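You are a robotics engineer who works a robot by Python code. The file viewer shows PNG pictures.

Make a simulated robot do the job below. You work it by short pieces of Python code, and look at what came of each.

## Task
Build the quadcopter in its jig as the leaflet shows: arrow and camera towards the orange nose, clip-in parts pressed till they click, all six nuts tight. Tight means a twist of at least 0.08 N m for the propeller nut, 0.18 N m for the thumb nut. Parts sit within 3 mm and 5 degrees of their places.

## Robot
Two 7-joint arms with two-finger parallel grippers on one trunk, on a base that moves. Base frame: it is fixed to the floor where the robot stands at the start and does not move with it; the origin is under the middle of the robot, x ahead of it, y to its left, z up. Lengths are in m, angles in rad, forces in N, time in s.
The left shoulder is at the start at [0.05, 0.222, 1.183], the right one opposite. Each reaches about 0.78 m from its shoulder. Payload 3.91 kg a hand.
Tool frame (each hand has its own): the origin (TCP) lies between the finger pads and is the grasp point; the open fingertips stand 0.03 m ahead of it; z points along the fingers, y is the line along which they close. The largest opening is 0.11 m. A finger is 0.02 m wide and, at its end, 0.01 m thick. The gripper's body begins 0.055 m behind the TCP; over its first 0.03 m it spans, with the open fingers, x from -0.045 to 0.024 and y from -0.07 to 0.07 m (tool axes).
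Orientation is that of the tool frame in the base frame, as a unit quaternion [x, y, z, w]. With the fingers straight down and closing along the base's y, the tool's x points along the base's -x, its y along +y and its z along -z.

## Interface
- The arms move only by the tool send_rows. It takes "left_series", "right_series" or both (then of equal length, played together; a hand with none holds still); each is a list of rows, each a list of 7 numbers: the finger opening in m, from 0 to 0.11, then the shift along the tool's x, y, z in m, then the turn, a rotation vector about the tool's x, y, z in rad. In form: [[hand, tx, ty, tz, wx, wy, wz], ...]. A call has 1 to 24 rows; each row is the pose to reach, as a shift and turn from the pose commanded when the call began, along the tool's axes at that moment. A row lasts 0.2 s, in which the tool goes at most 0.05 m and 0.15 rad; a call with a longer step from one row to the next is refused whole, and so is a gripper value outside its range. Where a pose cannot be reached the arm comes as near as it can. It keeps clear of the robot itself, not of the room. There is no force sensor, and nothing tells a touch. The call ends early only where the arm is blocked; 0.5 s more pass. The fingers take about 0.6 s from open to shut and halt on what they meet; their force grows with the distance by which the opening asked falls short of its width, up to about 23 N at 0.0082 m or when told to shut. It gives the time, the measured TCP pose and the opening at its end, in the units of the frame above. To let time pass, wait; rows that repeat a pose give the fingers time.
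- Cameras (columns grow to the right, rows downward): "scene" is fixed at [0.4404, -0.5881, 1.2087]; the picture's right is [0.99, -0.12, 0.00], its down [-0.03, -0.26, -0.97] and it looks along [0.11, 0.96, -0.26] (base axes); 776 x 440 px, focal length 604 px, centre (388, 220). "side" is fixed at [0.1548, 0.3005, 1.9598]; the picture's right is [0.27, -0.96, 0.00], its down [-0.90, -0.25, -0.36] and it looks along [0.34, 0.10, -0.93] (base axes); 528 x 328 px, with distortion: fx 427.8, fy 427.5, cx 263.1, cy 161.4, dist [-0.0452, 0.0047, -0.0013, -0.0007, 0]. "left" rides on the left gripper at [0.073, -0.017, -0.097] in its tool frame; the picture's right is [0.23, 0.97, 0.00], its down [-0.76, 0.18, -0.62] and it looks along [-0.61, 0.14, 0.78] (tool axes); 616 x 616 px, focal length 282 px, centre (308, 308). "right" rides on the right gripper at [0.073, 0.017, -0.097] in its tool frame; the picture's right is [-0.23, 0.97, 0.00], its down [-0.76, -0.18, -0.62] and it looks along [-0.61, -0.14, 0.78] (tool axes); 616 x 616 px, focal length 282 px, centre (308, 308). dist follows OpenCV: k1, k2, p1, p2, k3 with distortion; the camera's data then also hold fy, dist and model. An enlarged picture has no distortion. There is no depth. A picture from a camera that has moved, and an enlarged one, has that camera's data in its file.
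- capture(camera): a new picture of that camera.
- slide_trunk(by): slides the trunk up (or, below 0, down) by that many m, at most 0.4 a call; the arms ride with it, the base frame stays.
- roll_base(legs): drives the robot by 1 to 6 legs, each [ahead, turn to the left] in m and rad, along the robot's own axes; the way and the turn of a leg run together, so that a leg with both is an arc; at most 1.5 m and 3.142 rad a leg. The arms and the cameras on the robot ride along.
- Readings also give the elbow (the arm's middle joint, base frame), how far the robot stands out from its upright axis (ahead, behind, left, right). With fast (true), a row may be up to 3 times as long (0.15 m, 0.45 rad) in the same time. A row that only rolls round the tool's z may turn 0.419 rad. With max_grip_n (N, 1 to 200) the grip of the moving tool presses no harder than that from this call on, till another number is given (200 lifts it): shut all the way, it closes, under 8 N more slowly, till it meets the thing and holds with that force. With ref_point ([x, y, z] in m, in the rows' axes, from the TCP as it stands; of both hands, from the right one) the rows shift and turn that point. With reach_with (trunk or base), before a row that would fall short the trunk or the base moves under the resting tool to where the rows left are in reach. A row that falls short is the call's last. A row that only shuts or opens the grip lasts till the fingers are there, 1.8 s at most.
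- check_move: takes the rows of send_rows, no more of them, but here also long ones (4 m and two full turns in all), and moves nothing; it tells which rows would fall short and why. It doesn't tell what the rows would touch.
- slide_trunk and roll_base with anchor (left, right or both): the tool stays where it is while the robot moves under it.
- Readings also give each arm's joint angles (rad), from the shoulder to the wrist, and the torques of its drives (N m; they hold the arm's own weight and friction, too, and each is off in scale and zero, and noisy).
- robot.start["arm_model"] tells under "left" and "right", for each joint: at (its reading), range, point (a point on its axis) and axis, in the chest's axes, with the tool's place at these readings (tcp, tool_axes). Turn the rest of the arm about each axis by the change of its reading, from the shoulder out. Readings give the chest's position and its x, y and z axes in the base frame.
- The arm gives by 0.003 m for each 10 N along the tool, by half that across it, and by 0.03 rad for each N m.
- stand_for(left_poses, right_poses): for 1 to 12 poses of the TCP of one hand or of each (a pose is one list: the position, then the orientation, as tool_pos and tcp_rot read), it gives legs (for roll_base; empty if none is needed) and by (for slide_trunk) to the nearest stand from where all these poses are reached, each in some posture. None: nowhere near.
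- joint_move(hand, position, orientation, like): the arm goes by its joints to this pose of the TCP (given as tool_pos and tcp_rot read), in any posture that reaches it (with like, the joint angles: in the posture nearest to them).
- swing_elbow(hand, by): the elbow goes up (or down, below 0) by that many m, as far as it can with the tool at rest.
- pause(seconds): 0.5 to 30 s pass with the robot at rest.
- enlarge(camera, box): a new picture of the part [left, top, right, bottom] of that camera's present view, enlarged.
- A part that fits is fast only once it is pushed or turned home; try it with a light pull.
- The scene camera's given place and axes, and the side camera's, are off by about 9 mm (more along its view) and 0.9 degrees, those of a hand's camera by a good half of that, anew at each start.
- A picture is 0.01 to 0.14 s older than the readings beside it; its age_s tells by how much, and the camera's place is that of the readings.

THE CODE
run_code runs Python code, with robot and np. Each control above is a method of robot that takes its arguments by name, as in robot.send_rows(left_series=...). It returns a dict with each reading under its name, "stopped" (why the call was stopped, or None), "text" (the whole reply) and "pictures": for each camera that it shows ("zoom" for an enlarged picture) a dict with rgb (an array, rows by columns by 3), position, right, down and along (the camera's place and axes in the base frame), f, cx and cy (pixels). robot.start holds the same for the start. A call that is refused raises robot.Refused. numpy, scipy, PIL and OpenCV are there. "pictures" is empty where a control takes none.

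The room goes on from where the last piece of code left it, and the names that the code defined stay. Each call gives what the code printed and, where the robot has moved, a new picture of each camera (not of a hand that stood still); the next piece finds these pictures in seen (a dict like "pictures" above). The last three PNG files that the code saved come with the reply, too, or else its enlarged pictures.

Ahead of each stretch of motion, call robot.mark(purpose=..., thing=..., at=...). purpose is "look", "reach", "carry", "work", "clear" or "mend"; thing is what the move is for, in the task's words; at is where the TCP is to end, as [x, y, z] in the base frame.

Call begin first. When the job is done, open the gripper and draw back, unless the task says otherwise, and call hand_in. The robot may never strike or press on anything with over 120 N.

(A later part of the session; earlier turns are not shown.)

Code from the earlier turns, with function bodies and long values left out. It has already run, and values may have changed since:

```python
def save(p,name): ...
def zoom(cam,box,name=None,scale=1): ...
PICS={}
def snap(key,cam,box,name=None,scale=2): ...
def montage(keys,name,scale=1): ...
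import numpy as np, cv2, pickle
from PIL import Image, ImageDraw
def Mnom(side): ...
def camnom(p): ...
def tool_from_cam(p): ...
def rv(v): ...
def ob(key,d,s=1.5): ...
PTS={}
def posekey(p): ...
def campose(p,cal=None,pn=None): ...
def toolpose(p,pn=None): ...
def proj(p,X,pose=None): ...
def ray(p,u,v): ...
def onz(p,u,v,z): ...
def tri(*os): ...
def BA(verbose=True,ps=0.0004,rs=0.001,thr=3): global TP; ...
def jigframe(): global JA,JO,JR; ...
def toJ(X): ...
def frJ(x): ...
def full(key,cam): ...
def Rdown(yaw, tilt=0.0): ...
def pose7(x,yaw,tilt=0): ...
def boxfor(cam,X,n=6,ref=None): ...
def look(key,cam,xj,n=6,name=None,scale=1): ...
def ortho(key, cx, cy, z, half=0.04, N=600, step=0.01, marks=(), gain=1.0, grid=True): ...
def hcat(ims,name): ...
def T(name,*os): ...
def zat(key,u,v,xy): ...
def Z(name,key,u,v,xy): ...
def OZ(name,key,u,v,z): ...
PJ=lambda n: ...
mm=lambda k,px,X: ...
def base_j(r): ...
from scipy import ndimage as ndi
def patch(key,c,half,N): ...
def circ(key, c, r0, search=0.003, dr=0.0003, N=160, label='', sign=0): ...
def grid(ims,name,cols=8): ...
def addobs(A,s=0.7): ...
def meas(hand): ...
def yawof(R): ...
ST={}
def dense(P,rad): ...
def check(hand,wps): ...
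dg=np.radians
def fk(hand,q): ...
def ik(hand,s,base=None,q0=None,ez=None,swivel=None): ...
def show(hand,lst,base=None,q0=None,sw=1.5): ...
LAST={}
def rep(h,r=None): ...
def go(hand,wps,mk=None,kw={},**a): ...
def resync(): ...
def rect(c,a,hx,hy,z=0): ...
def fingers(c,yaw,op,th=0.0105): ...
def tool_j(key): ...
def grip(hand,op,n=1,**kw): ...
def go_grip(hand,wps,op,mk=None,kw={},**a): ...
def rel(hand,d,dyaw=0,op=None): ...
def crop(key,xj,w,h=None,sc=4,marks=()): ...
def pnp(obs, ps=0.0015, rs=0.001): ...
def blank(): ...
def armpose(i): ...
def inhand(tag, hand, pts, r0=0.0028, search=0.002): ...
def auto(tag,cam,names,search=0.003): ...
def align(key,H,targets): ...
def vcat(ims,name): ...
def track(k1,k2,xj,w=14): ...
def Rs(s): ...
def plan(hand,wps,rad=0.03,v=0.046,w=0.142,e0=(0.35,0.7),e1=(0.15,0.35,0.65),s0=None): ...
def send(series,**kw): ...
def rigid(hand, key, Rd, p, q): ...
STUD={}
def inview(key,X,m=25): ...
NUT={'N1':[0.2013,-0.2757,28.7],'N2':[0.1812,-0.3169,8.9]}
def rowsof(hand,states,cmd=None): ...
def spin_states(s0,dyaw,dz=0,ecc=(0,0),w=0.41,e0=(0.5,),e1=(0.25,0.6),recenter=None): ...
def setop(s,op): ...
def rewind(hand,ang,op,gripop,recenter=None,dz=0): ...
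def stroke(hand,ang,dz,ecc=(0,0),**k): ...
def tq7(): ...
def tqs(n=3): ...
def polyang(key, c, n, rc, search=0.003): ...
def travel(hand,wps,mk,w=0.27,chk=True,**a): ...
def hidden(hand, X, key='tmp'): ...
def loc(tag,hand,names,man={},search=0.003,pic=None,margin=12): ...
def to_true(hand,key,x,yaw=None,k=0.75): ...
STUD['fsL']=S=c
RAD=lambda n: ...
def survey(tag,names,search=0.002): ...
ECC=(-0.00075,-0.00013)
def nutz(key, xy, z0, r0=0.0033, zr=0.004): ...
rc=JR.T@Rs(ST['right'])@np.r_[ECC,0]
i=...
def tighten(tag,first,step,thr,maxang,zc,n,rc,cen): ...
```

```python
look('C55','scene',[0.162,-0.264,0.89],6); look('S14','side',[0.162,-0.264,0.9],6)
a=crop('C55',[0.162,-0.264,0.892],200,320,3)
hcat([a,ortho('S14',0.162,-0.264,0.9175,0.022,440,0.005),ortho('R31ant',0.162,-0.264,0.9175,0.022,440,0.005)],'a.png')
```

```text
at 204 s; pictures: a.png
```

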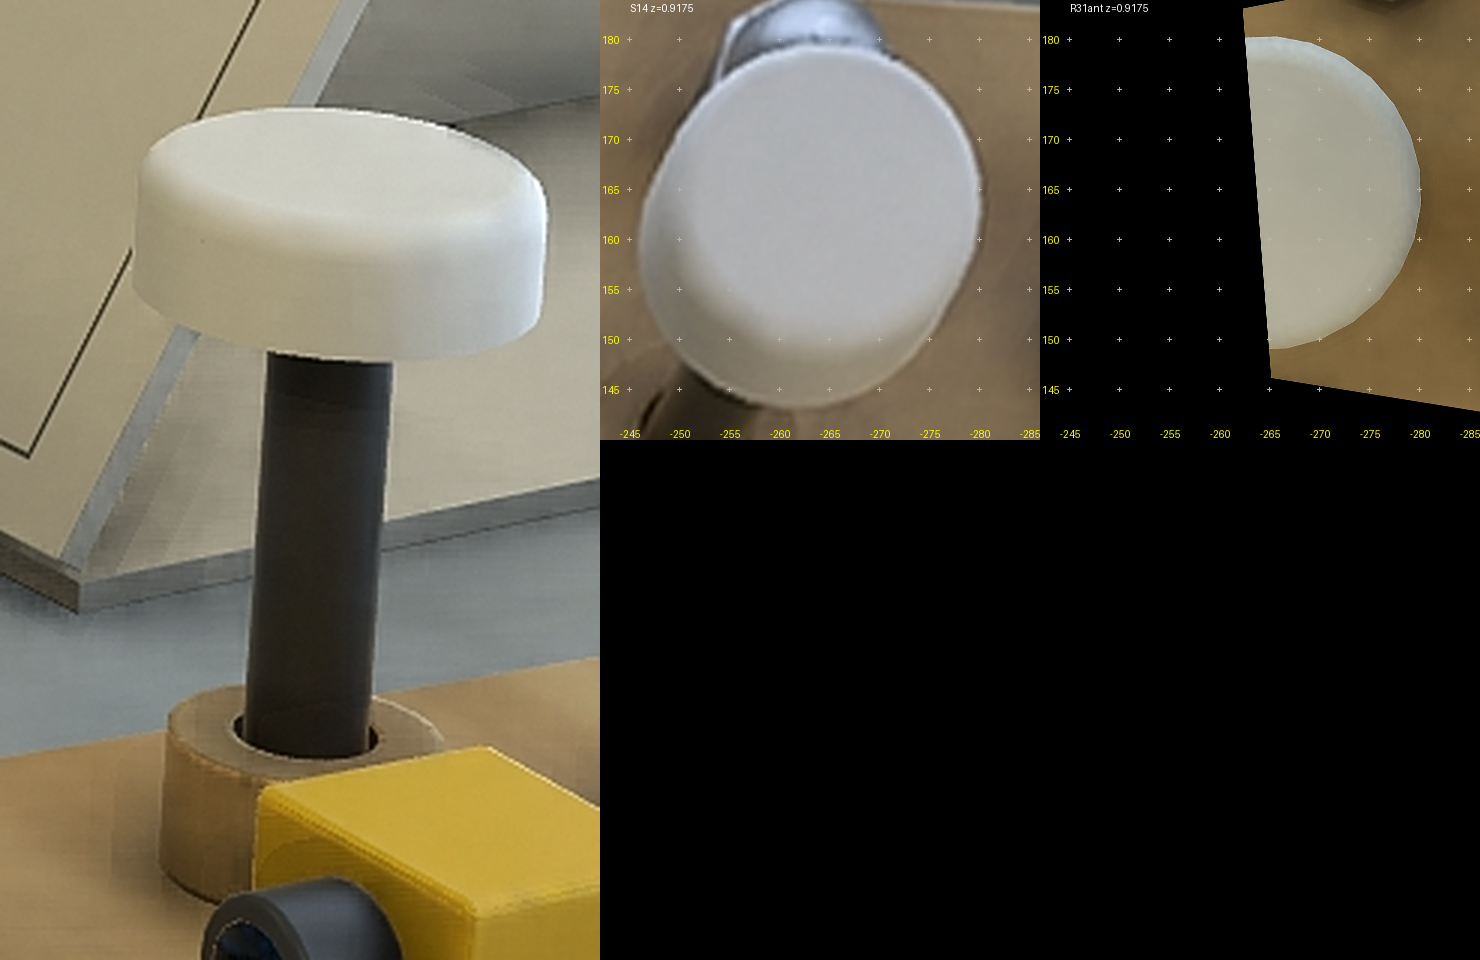

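```python
AN=np.array([0.1642,-0.2647])
print(proj('C55c',frJ([*AN,0.9175])),proj('C55c',frJ([*AN,0.868])),'seen about (345,163),(306,731)')
Z('head top','C55c',345,163,AN); Z('head bottom','C55c',337,361,AN-0.015*np.array([0.66,0.75])); Z('holder','C55c',306,731,AN)
robot.mark(purpose='clear',thing='the second thumb nut',at=[round(float(v),4) for v in frJ(ST['right'][:3])])
grip('right',0.035)
travel('right',[[None,None,1.005],[AN[0],AN[1],1.005,dg(-204),0.042],[None,None,0.956]],('reach','the antenna'),rad=0.03)
A=loc('R56','right',['hubK1','hubG1','hubK2','scR','scF'],pic='a.png')
snap('R56a','right',[240,200,360,320],None,1)
ortho('R56a',*AN,0.9165,0.022,440,0.005,[np.r_[AN,0.0152]]).save('b.png')
```

```text
[348.73761123 180.26121199] [310.77621259 757.01600493] seen about (345,163),(306,731)
head top [ 163.9 -264.5  918.9]
head bottom [ 154.4 -276.   907.5]
holder [ 163.8 -264.4  870.2]
right t=204.8 cmd [  1.6  61.1 947.7] -219.0 err [-0.6 -1.9  0.8] [ 2.5 -3.7  0.2] open 0.0352 q [1.381, 0.545, -1.473, 1.689, -1.735, 1.585, 2.145] tq [12.5, 0.83, 5.41, 1.23, 0.01, 0.0, 0.08]
right t=207.8 cmd [ 164.2 -264.7  956. ] -204.0 err [-2.1 -2.7  1. ] [ 4.1 -5.9  2.1] open 0.0419 q [1.4, 1.065, -1.417, 1.155, -1.648, 1.534, 0.831] tq [10.47, 1.14, 4.95, 1.31, 0.01, -0.07, 0.0]
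[] Traceback (most recent call last):
  File "code92", line 7, in <module>
    A=loc('R56','right',['hubK1','hubG1','hubK2','scR','scF'],pic='a.png')
  File "code84", line 13, in loc
    print(names,end=' '); pnp(obs)
                          ~~~^^^^^
  File "code30", line 3, in pnp
    pk=posekey(PICS[obs[0][0]])
                    ~~~^^^
IndexError: list index out of range
at 208 s; pictures: scene, right, side
```

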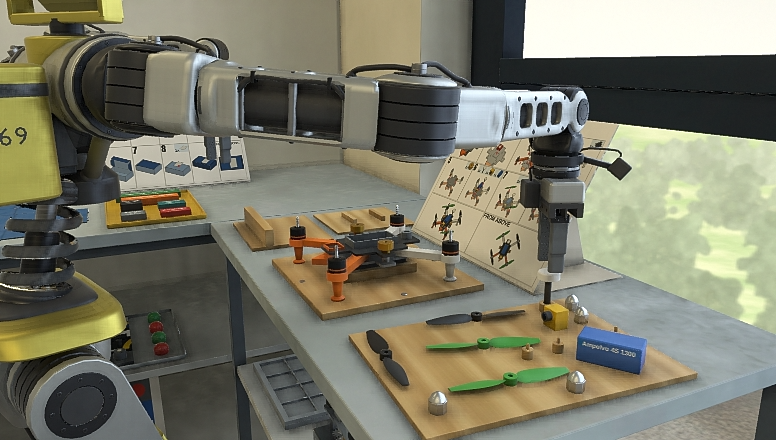

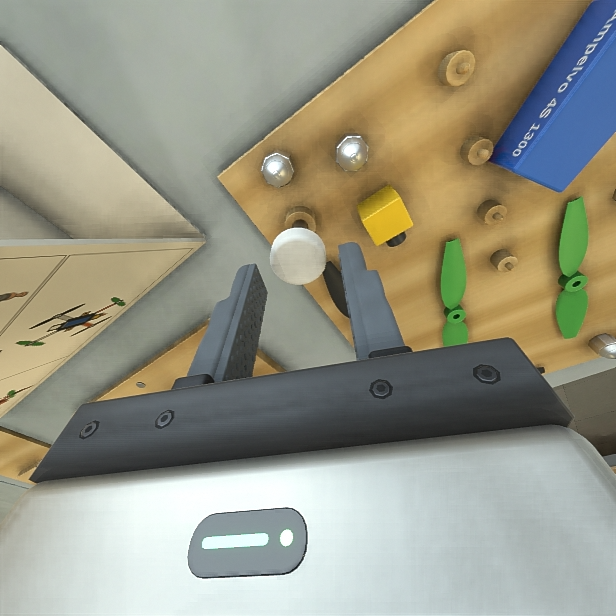

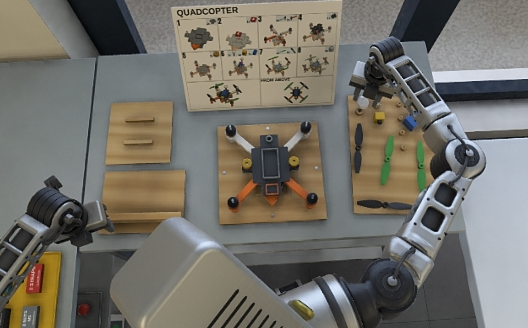

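```python
def hidden(hand,X,key='tmp'):
    R,t=toolpose(PICS[key]); c=R.T@(campose(PICS[key])[1]-t); x=R.T@(np.asarray(X)-t); op=max(LAST['r'][hand+'_opening'],0)/2
    P=c+np.linspace(0.05,0.97,300)[:,None]*(x-c); m=0.0025
    u,v=proj(key,X); edge=np.interp(u,[0,35,80,512,575,616],[520,475,405,338,425,470]) if hand=='right' else np.interp(u,[0,75,510,555,616],[405,326,392,470,550])
    th=np.where(P[:,2]>0.005,0.011,0.017)
    fin=(np.abs(P[:,0])<0.0105+m)&(P[:,2]<0.03+m)&(np.abs(P[:,1])>op-0.001)&(np.abs(P[:,1])<op+th+m)
    return bool(v>edge-6 or fin.any())
A=loc('R56','right',['hubK1','hubG1','hubG2','hubK2','scF'],pic='a.png',search=0.004)
snap('R56a','right',[240,200,360,320],None,1); look('R56cam','right',[0.137,-0.313,0.885],6); look('R56n1','right',[0.2013,-0.2757,0.87],6); look('R56n2','right',[0.181,-0.317,0.87],6)
def octa(c,a,r=0.00995): t=dg(a+22.5)+np.arange(9)*np.pi/4; return np.c_[c[0]+r*np.cos(t),c[1]+r*np.sin(t)]
hcat([ortho('R56a',*AN,0.9175,0.02,350,0.005,[np.r_[AN,0.0152]]),ortho('R56n1',0.2013,-0.2757,0.870,0.015,350,0.005,[octa(NUT['N1'],NUT['N1'][2])]),ortho('R56n2',0.181,-0.317,0.870,0.015,350,0.005,[octa(NUT['N2'],NUT['N2'][2])]),ortho('R56cam',0.137,-0.313,0.885,0.02,350,0.005,[rect([0.1383,-0.3138],dg(-2.4),.011,.013)])],'b.png')
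```

```text
['hubG1', 'hubG2', 'scF'] pnp [-2.15  1.56  0.18  0.64  0.1   0.19] res [0.2 0.2 0.2]
tool [ 163.29 -265.61  957.21] minus cmd [-0.91 -0.91  1.21] dyaw -0.04 tilt [ 2.2 -4.2]
at 208 s; pictures: a.png, b.png
```

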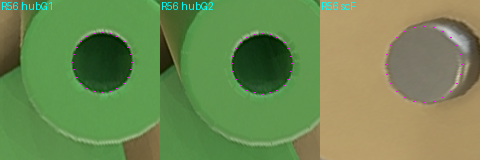

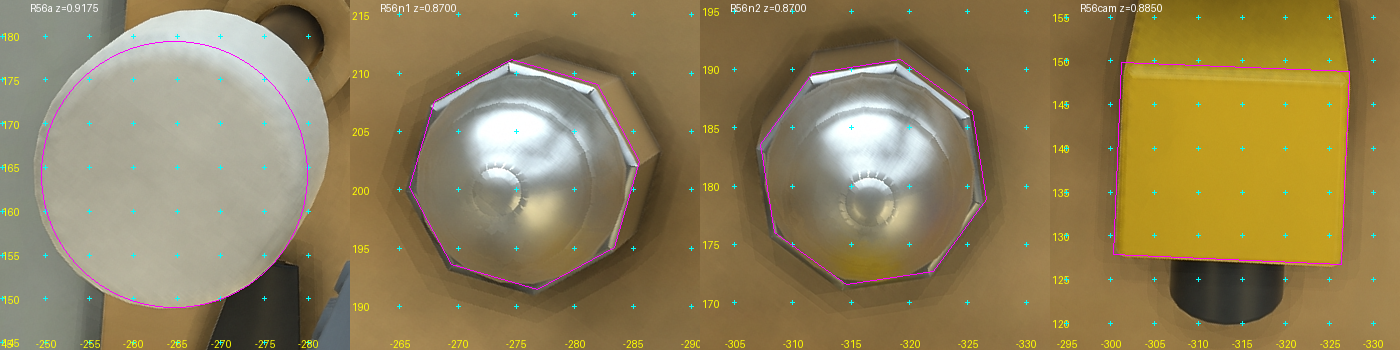

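```python
PTS['tnL']=frJ([0,0.06,0.9298]); PTS['tnR']=frJ([0,-0.06,0.9298]); RAD1=RAD; RAD=lambda n:0.0033 if n[:2]=='tn' else 0.00128 if n[:2]=='mS' else RAD1(n)
def survey(tag,names,search=0.002):
    out=[]
    for n in names:
        look(tag+n,'side',PJ(n),6); c,rr,I=circ(tag+n,PJ(n),RAD(n),search,dr=RAD(n)*0.1,label=n); PTS[n]=frJ(c); print(n,(c*1000).round(2),'r',round(rr*1000,2)); out.append(I)
    return out
ims=survey('S15',['asock','tnL','tnR'])
s=to_true('right','R56_0',np.r_[AN,0.9372])
go('right',[[s[0],s[1],0.949,s[3]],list(s)],('reach','the antenna'),rad=0.003,v=0.010,e0=(0.6,))
grip('right',0.0)
K=PJ('asock')
go('right',[[None,None,1.048],[K[0]+0.0005,K[1]+0.001,1.048],[None,None,1.008]],('carry','the antenna'),rad=0.025)
A=loc('R57','right',['scF','scR','scL','tnL','tnR','asock'],search=0.004); grid([a[4] for a in A]+ims,'a.png')
look('C57','scene',[0.068,0,0.95],6); crop('C57',[0.068,0,0.95],220,300,3).save('b.png')
snap('R57s','right',[250,170,353,273],'c.png',1)
```

```text
asock [ 68.21  -0.52 923.7 ] r 5.19
tnL [ -0.17  60.08 929.8 ] r 3.33
tnR [ -0.67 -59.89 929.8 ] r 3.29
right t=209.3 cmd [ 164.9 -264.   936.3] -204.0 err [ 0.5 -1.2  0.6] [ 2.3 -5.2  2.1] open 0.0419 q [1.361, 1.047, -1.424, 1.133, -1.651, 1.489, 0.826] tq [10.57, 2.28, 5.23, 0.5, 0.0, -0.02, 0.0]
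right t=209.8 cmd [ 164.9 -264.   936.3] -204.0 err [ 0.5 -1.2  0.5] [ 2.3 -5.2  2.1] open 0.0302 q [1.361, 1.047, -1.424, 1.133, -1.651, 1.489, 0.826] tq [10.96, 2.12, 5.2, 0.85, 0.0, 0.01, 0.02]
right t=212.7 cmd [  68.7    0.5 1008. ] -204.0 err [-2.9 -1.4  3. ] [ 4.1 -5.9  2.1] open 0.0302 q [1.485, 0.675, -1.393, 1.566, -1.644, 1.689, 1.625] tq [12.23, 0.07, 5.84, 0.58, 0.01, -0.04, -0.03]
['scF', 'scR', 'tnL', 'tnR', 'asock'] pnp [-1.22  1.63  0.28  0.62 -0.07  0.94] res [0.7 1.7 0.2 2.3 1.1]
tool [  65.24    0.24 1010.81] minus cmd [-3.47 -0.24  2.81] dyaw 0.01 tilt [ 3.6 -5.6]
at 213 s; pictures: scene, right, side, a.png, b.png, c.png
```

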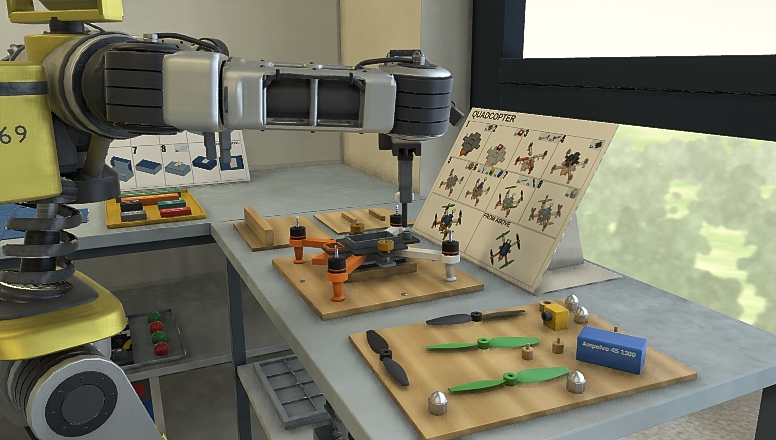

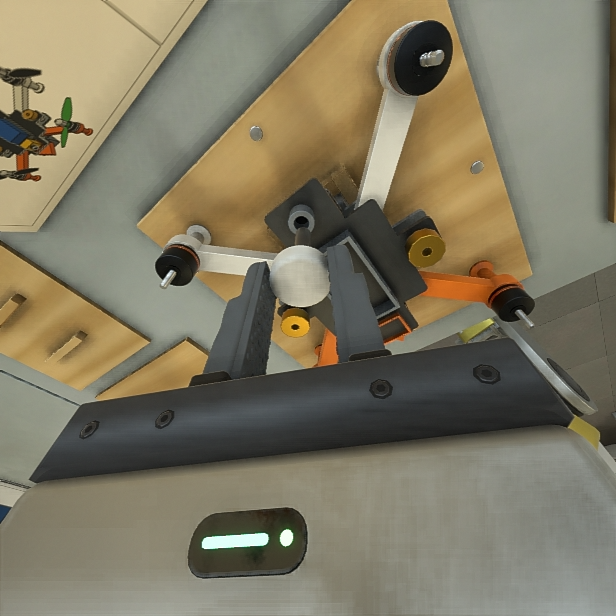

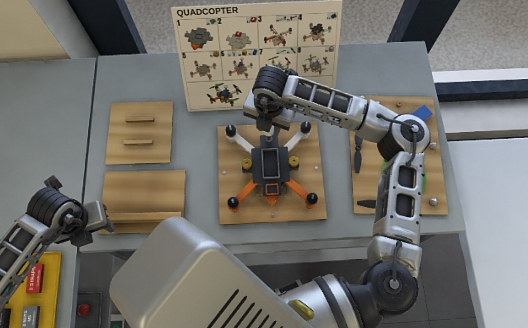

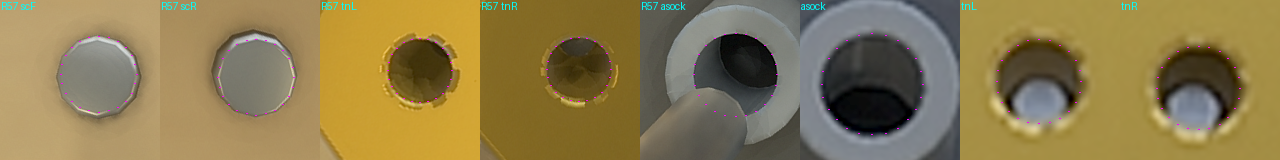

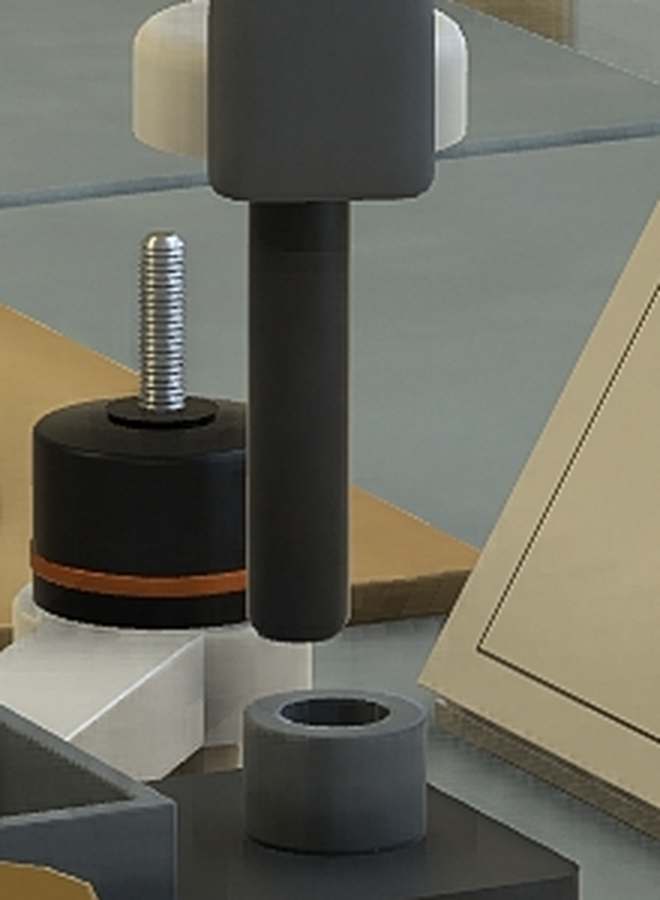

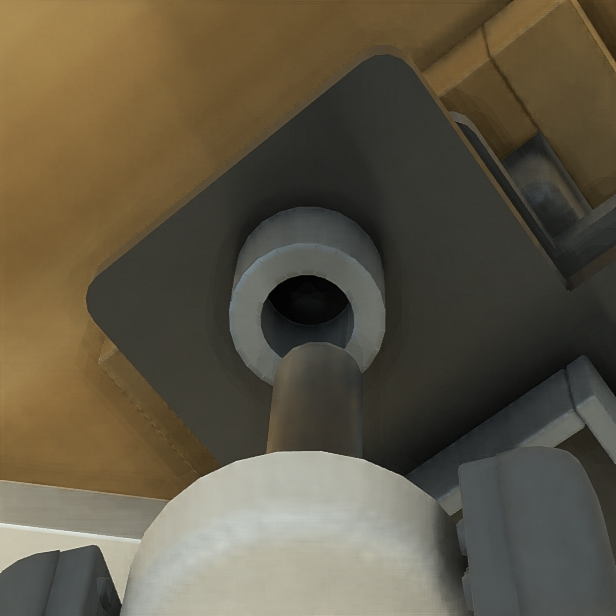

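```python
b=T('stem end',('C57c',299,622),('R57s',317,383)); k=T('socket',('C57c',335,712),('R57s',307.5,317))
top=T('stem top',('C57c',300,130),('R57s',300,600))
d=(k-b)*1000; print(d)
go('right',[rel('right',[0.8*d[0],0.8*d[1],-5])],('carry','the antenna'),v=0.004,e0=(0.6,),e1=(0.5,))
A=loc('R58','right',['scF','scR','tnL','tnR'],search=0.004)
look('C58','scene',[0.068,0,0.95],6); snap('R58s','right',[250,170,353,273],None,1)
hcat([crop('C58',[0.068,0,0.93],150,150,4),Image.fromarray(PICS['R58s']['rgb'])],'b.png')
```

```text
stem end [ 64.8   0.5 933.1] [0.1, 0.1]
socket [ 68.4  -0.7 923.8] [0.13, 0.13]
stem top [ 65.5   0.6 981.6] [0.61, 0.61]
[ 3.57977399 -1.21121105 -9.31990339]
right t=213.6 cmd [  71.6   -0.5 1003. ] -204.0 err [-2.3 -0.9  1.3] [ 2.3 -5.2  0.1] open 0.0302 q [1.477, 0.672, -1.396, 1.55, -1.651, 1.681, 1.613] tq [12.16, -0.04, 5.87, 0.29, -0.05, -0.02, -0.03]
['scF', 'scR', 'tnL', 'tnR'] pnp [-2.72  1.54  0.17  0.7  -0.67  2.18] res [0.4 2.2 1.1 2. ]
tool [  68.57   -0.57 1005.75] minus cmd [-3.   -0.08  2.75] dyaw -0.1 tilt [ 3.6 -5.4]
at 214 s; pictures: scene, right, side, b.png
```

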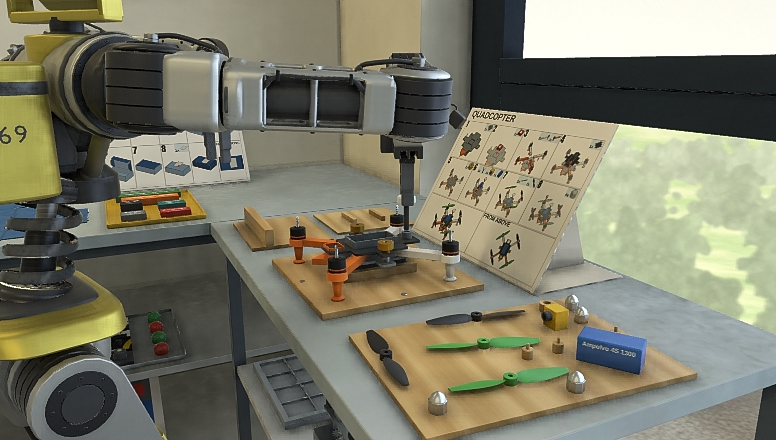

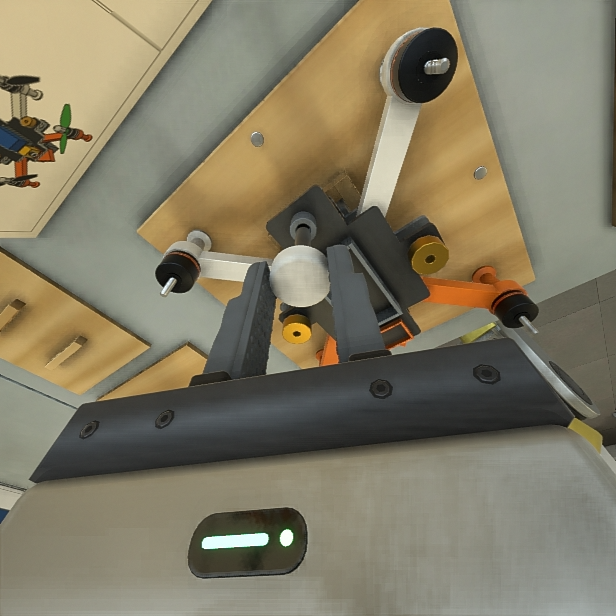

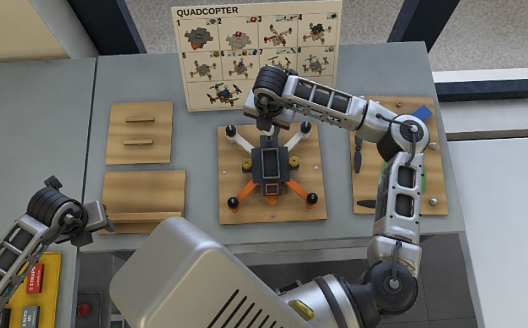

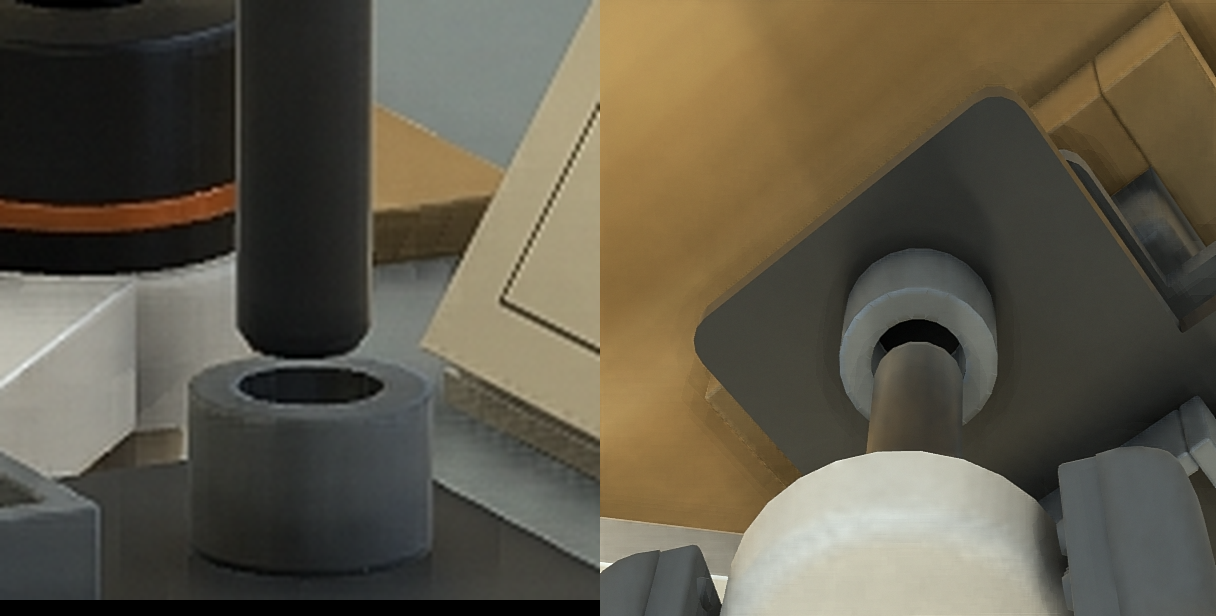

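```python
go('right',[rel('right',[0.45,-0.2,-2]),rel('right',[0.45,-0.2,-17])],('work','the antenna'),rad=0.0005,v=0.004,e0=(0.6,),e1=(0.5,))
look('C59','scene',[0.068,0,0.95],6)
go('right',[rel('right',[0,0,-7.5])],('work','the antenna'),v=0.004,e0=(),e1=())
look('C60','scene',[0.068,0,0.95],6)
hcat([crop(k,[0.068,0,0.955],150,330,3) for k in('C58','C59','C60')],'b.png')
```

```text
right t=214.9 cmd [ 72.   -0.7 986. ] -204.0 err [-1.3 -1.3  4.6] [ 3.4 -7.8  2.1] open 0.0302 q [1.45, 0.672, -1.408, 1.546, -1.672, 1.651, 1.607] tq [9.86, 1.12, 4.41, 0.85, -0.26, -0.32, 0.09]
right t=215.5 cmd [ 72.   -0.7 978.5] -204.0 err [-1.5 -1.2 12. ] [  3.8 -12.2   0.1] open 0.0302 q [1.449, 0.672, -1.407, 1.545, -1.676, 1.649, 1.606] tq [4.15, 0.29, 0.67, -0.1, -0.35, -0.91, 0.0]
at 216 s; pictures: scene, right, side, b.png
```

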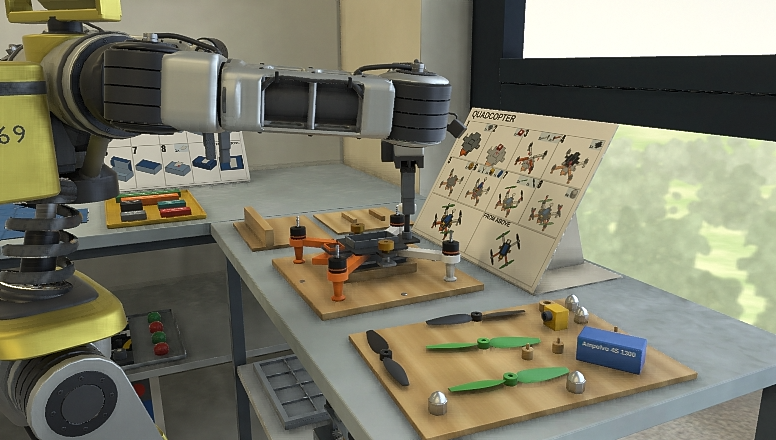

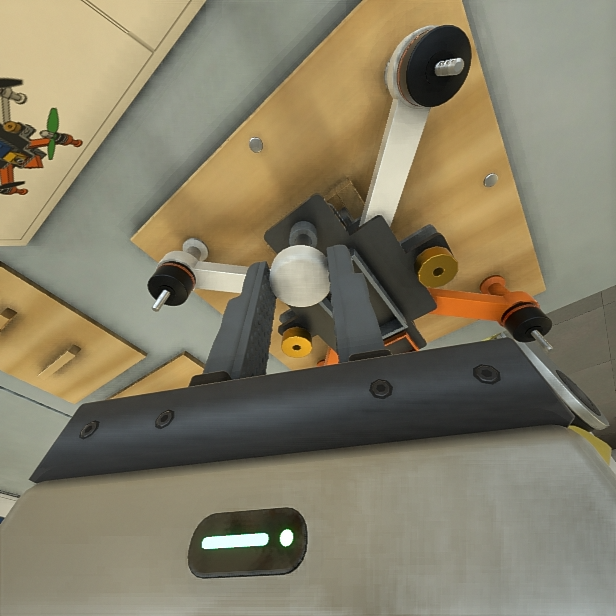

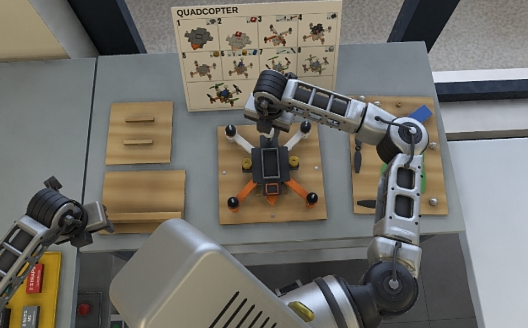

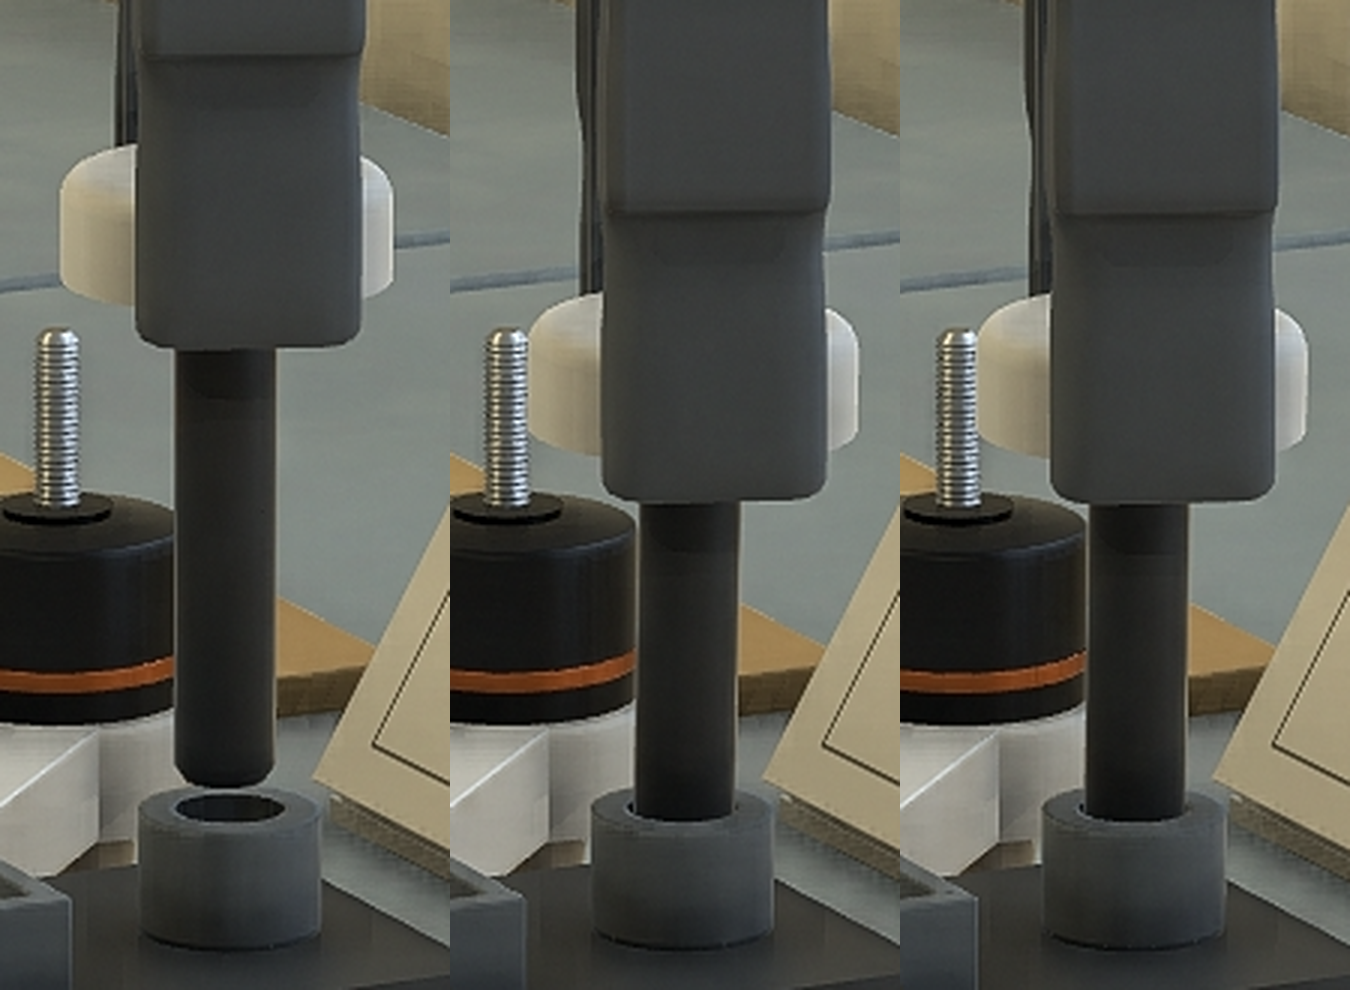

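```python
A0=np.array([0.068,0,0.935])
look('ap0','scene',A0,6)
go('right',[rel('right',[0,0,9.5])],('work','antenna'),v=0.01)
look('ap1','scene',A0,6)
go('right',[rel('right',[0,0,4.0])],('work','antenna'),v=0.01)
look('ap2','scene',A0,6)
for x in ([0.068,0,0.921],[0.068,0,0.935],[0.068,0,0.96],[0.055,-0.02,0.912]):
    print(x,track('ap0','ap1',np.array(x)),track('ap1','ap2',np.array(x)))
hcat([crop(k,A0,220,300,2) for k in('ap0','ap1','ap2')],'a.png')
```

```text
right t=216.4 cmd [ 72.   -0.7 988. ] -204.0 err [-1.6 -1.2  2.6] [  4.5 -10.4   0.1] open 0.0302 q [1.45, 0.674, -1.405, 1.552, -1.674, 1.651, 1.609] tq [11.2, 1.11, 4.95, 1.22, 0.0, -0.1, 0.04]
right t=217.0 cmd [ 72.   -0.7 992. ] -204.0 err [-1.1 -1.4 -1.2] [ 6.7 -4.8  2.1] open 0.0302 q [1.45, 0.675, -1.405, 1.548, -1.67, 1.653, 1.607] tq [15.41, 1.42, 7.49, 0.35, -0.31, 0.25, 0.03]
[0.068, 0, 0.921] (np.float64(-0.07), np.float64(0.08), 0.98) (np.float64(0.51), np.float64(0.08), 0.97)
[0.068, 0, 0.935] (np.float64(-0.15), np.float64(-0.08), 0.97) (np.float64(0.58), np.float64(7.14), 0.97)
[0.068, 0, 0.96] (np.float64(-0.51), np.float64(-0.31), 0.88) (np.float64(-0.22), np.float64(-0.15), 0.86)
[0.055, -0.02, 0.912] (np.float64(-0.07), np.float64(0.08), 0.98) (np.float64(0.5), np.float64(0.08), 0.97)
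at 217 s; pictures: scene, right, side, a.png
```

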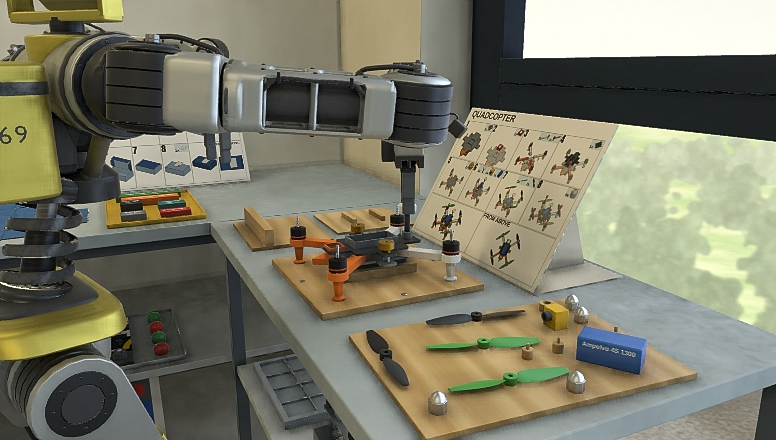

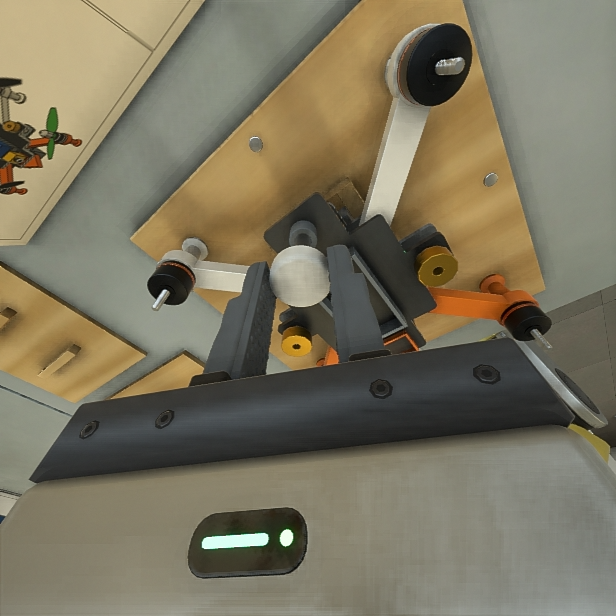

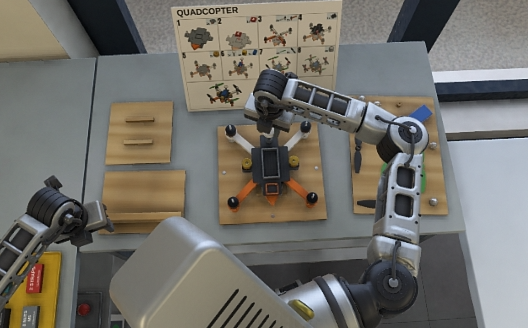

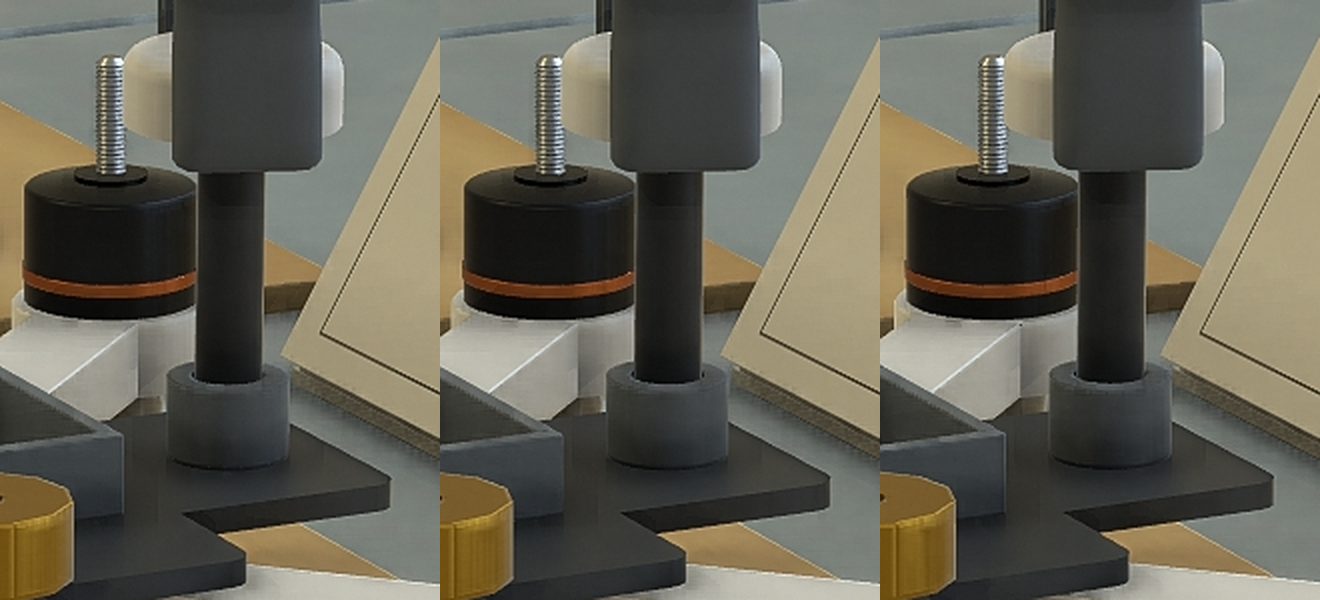

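```python
go('right',[rel('right',[0,0,2.0])],('work','antenna'),v=0.01)
look('ap3','scene',A0,6)
for x in ([0.068,0,0.921],[0.068,-0.015,0.965],[0.068,0,0.95],[0.055,-0.02,0.912]):
    print(x,track('ap1','ap3',np.array(x)))
hcat([crop(k,A0,220,300,2) for k in('ap1','ap3')],'a.png')
```

```text
right t=217.8 cmd [ 72.   -0.7 994. ] -204.0 err [-2.2 -1.9  1.2] [ 2.3 -5.2  0.1] open 0.0302 q [1.459, 0.672, -1.401, 1.545, -1.665, 1.663, 1.606] tq [13.37, 0.84, 6.04, 1.13, -0.09, 0.07, 0.05]
[0.068, 0, 0.921] (np.float64(0.73), np.float64(-0.0), 0.97)
[0.068, -0.015, 0.965] (np.float64(1.93), np.float64(2.48), 0.77)
[0.068, 0, 0.95] (np.float64(0.73), np.float64(-0.15), 0.93)
[0.055, -0.02, 0.912] (np.float64(0.43), np.float64(-0.0), 0.98)
at 218 s; pictures: scene, side, a.png
```

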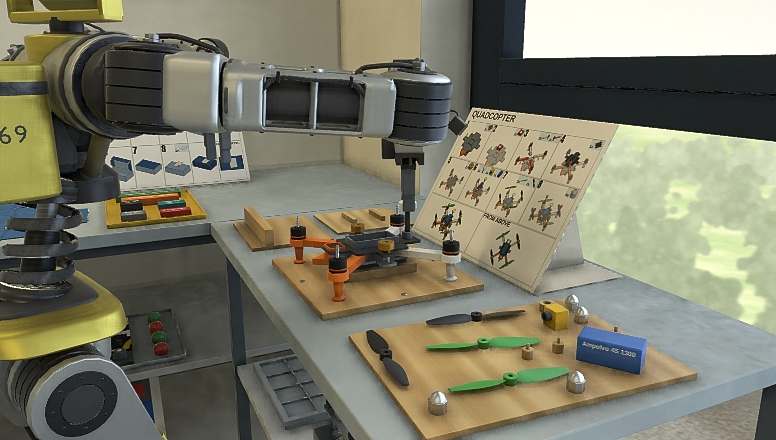

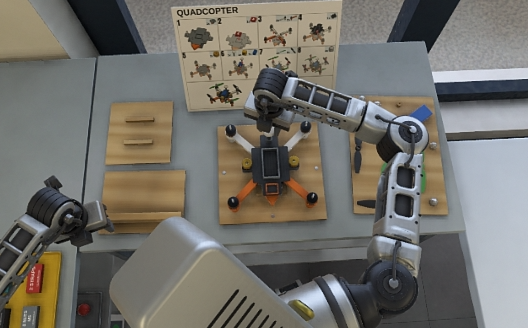

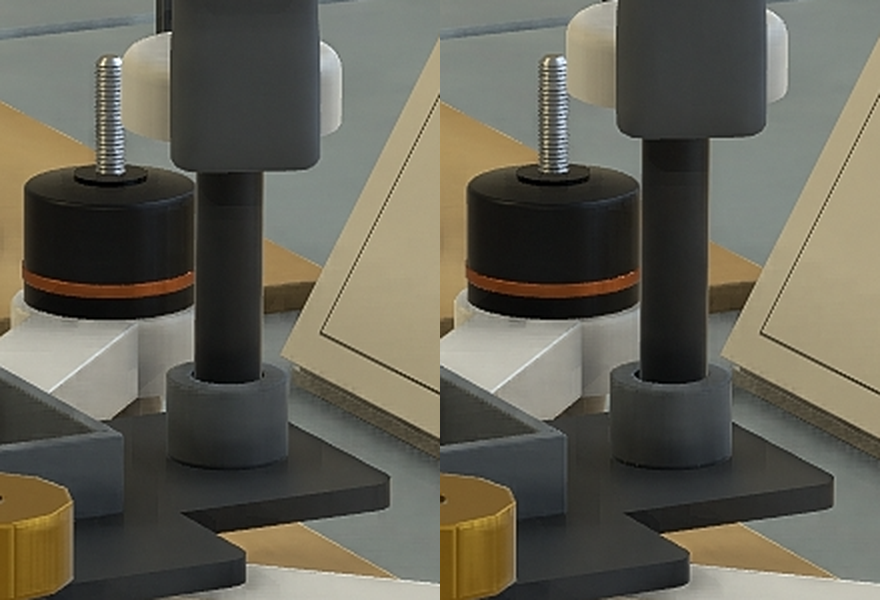

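```python
ks=list(PICS.keys()); print(len(ks),ks[-45:])
snap('lf6','scene',[455,150,535,215],'a.png',1.5)
snap('lf6s','side',[200,45,280,90],'b.png',2)
```

```text
325 ['C53c', 'R54_185', 'R54_222', 'R54_259', 'C54', 'C55', 'S14', 'C55c', 'R56_0', 'R56_1', 'R56_2', 'R56a', 'R56cam', 'R56n1', 'R56n2', 'S15asock', 'S15tnL', 'S15tnR', 'R57_0', 'R57_1', 'R57_2', 'R57_3', 'R57_4', 'C57', 'C57c', 'R57s', 'R58_0', 'R58_1', 'R58_2', 'R58_3', 'C58', 'R58s', 'C58c', 'C59', 'C60', 'C59c', 'C60c', 'ap0', 'ap1', 'ap2', 'ap0c', 'ap1c', 'ap2c', 'ap3', 'ap3c']
at 218 s; pictures: a.png, b.png
```

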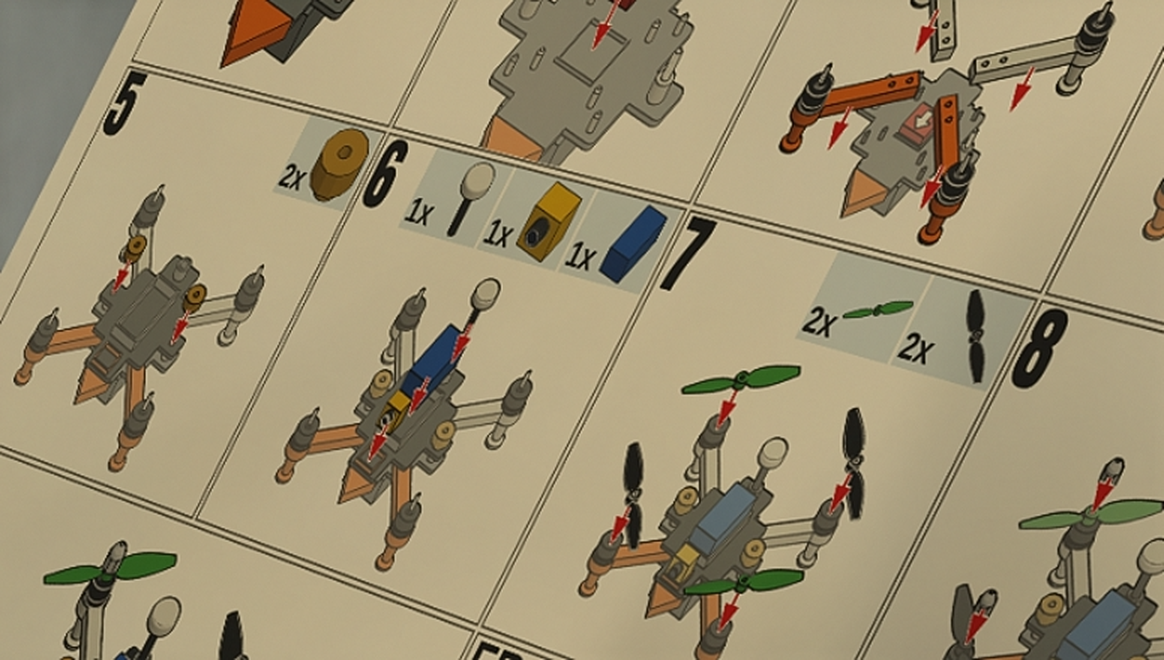

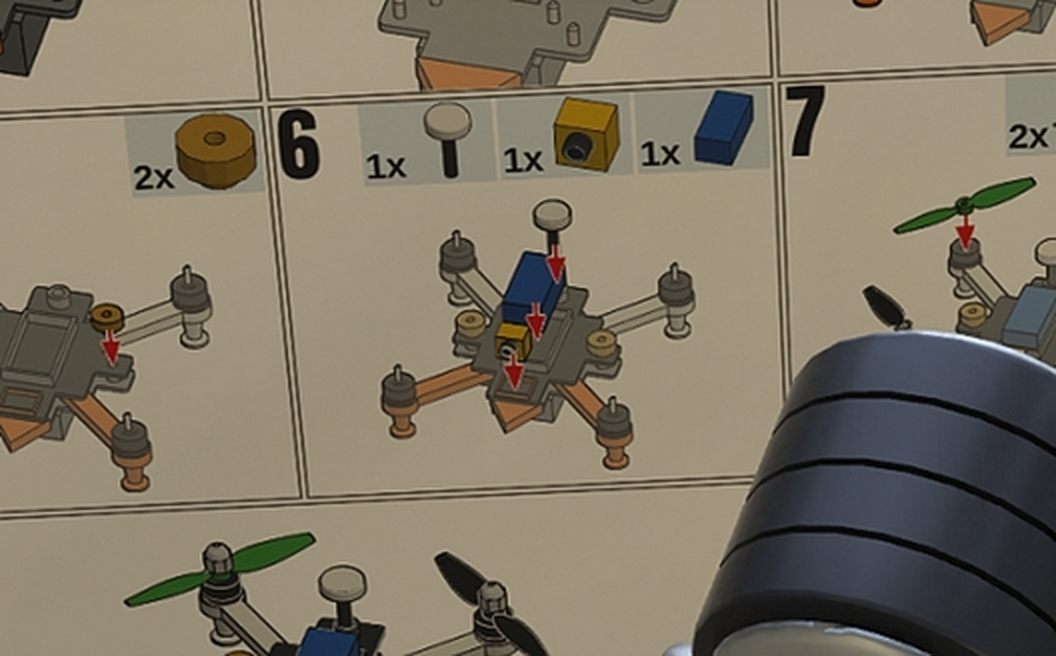

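```python
for k in ('C58','C59','C60','ap0','ap1','ap2','ap3'):
    p=PICS[k]; print(k,(toJ(np.array(p['right_tool_pos']))*1000).round(2) if 'right_tool_pos' in p else None)
A1=np.array([0.068,0,0.945])
hcat([crop(k,A1,150,420,1) for k in('C58','C59','C60','ap0','ap1','ap2','ap3')],'a.png')
```

```text
C58 None
C59 None
C60 None
ap0 None
ap1 None
ap2 None
ap3 None
at 218 s; pictures: a.png
```

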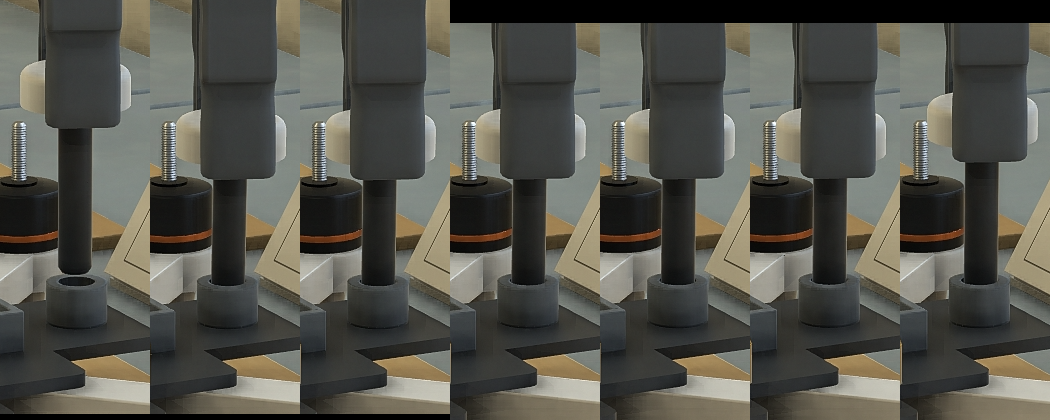

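```python
s=ST['right'].copy()
up=s.copy(); up[2]=1.0035
dn=s.copy(); dn[2]=0.9885
go('right',[list(up)],('mend','antenna'),v=0.012)
look('ap4','scene',A0,6)
go('right',[list(dn)],('mend','antenna'),v=0.008)
look('ap5','scene',A0,6)
for k in ('ap4','ap5'):
  for x in ([0.068,0,0.921],[0.068,-0.022,0.951]):
    print(k,x,track('ap1',k,np.array(x)))
hcat([crop(k,A1,150,380,2) for k in('ap1','ap4','ap5')],'a.png')
```

```text
right t=218.7 cmd [  72.    -0.7 1003.5] -204.0 err [-2.7 -0.4  1.1] [ 2.3 -5.2  0.1] open 0.0302 q [1.473, 0.67, -1.393, 1.543, -1.655, 1.681, 1.607] tq [13.12, 0.48, 5.87, 0.59, 0.06, 0.08, -0.05]
right t=219.8 cmd [ 72.   -0.7 988.5] -204.0 err [-1.6 -0.6  2.6] [ 2.3 -5.2  0.1] open 0.0302 q [1.45, 0.67, -1.403, 1.545, -1.672, 1.656, 1.606] tq [11.28, 0.17, 4.91, 0.54, -0.11, -0.18, -0.04]
ap4 [0.068, 0, 0.921] (np.float64(0.51), np.float64(-0.0), 0.91)
ap4 [0.068, -0.022, 0.951] (np.float64(0.43), np.float64(-0.23), 0.99)
ap5 [0.068, 0, 0.921] (np.float64(0.59), np.float64(-0.0), 0.98)
ap5 [0.068, -0.022, 0.951] (np.float64(0.64), np.float64(-0.3), 0.98)
at 220 s; pictures: scene, right, side, a.png
```

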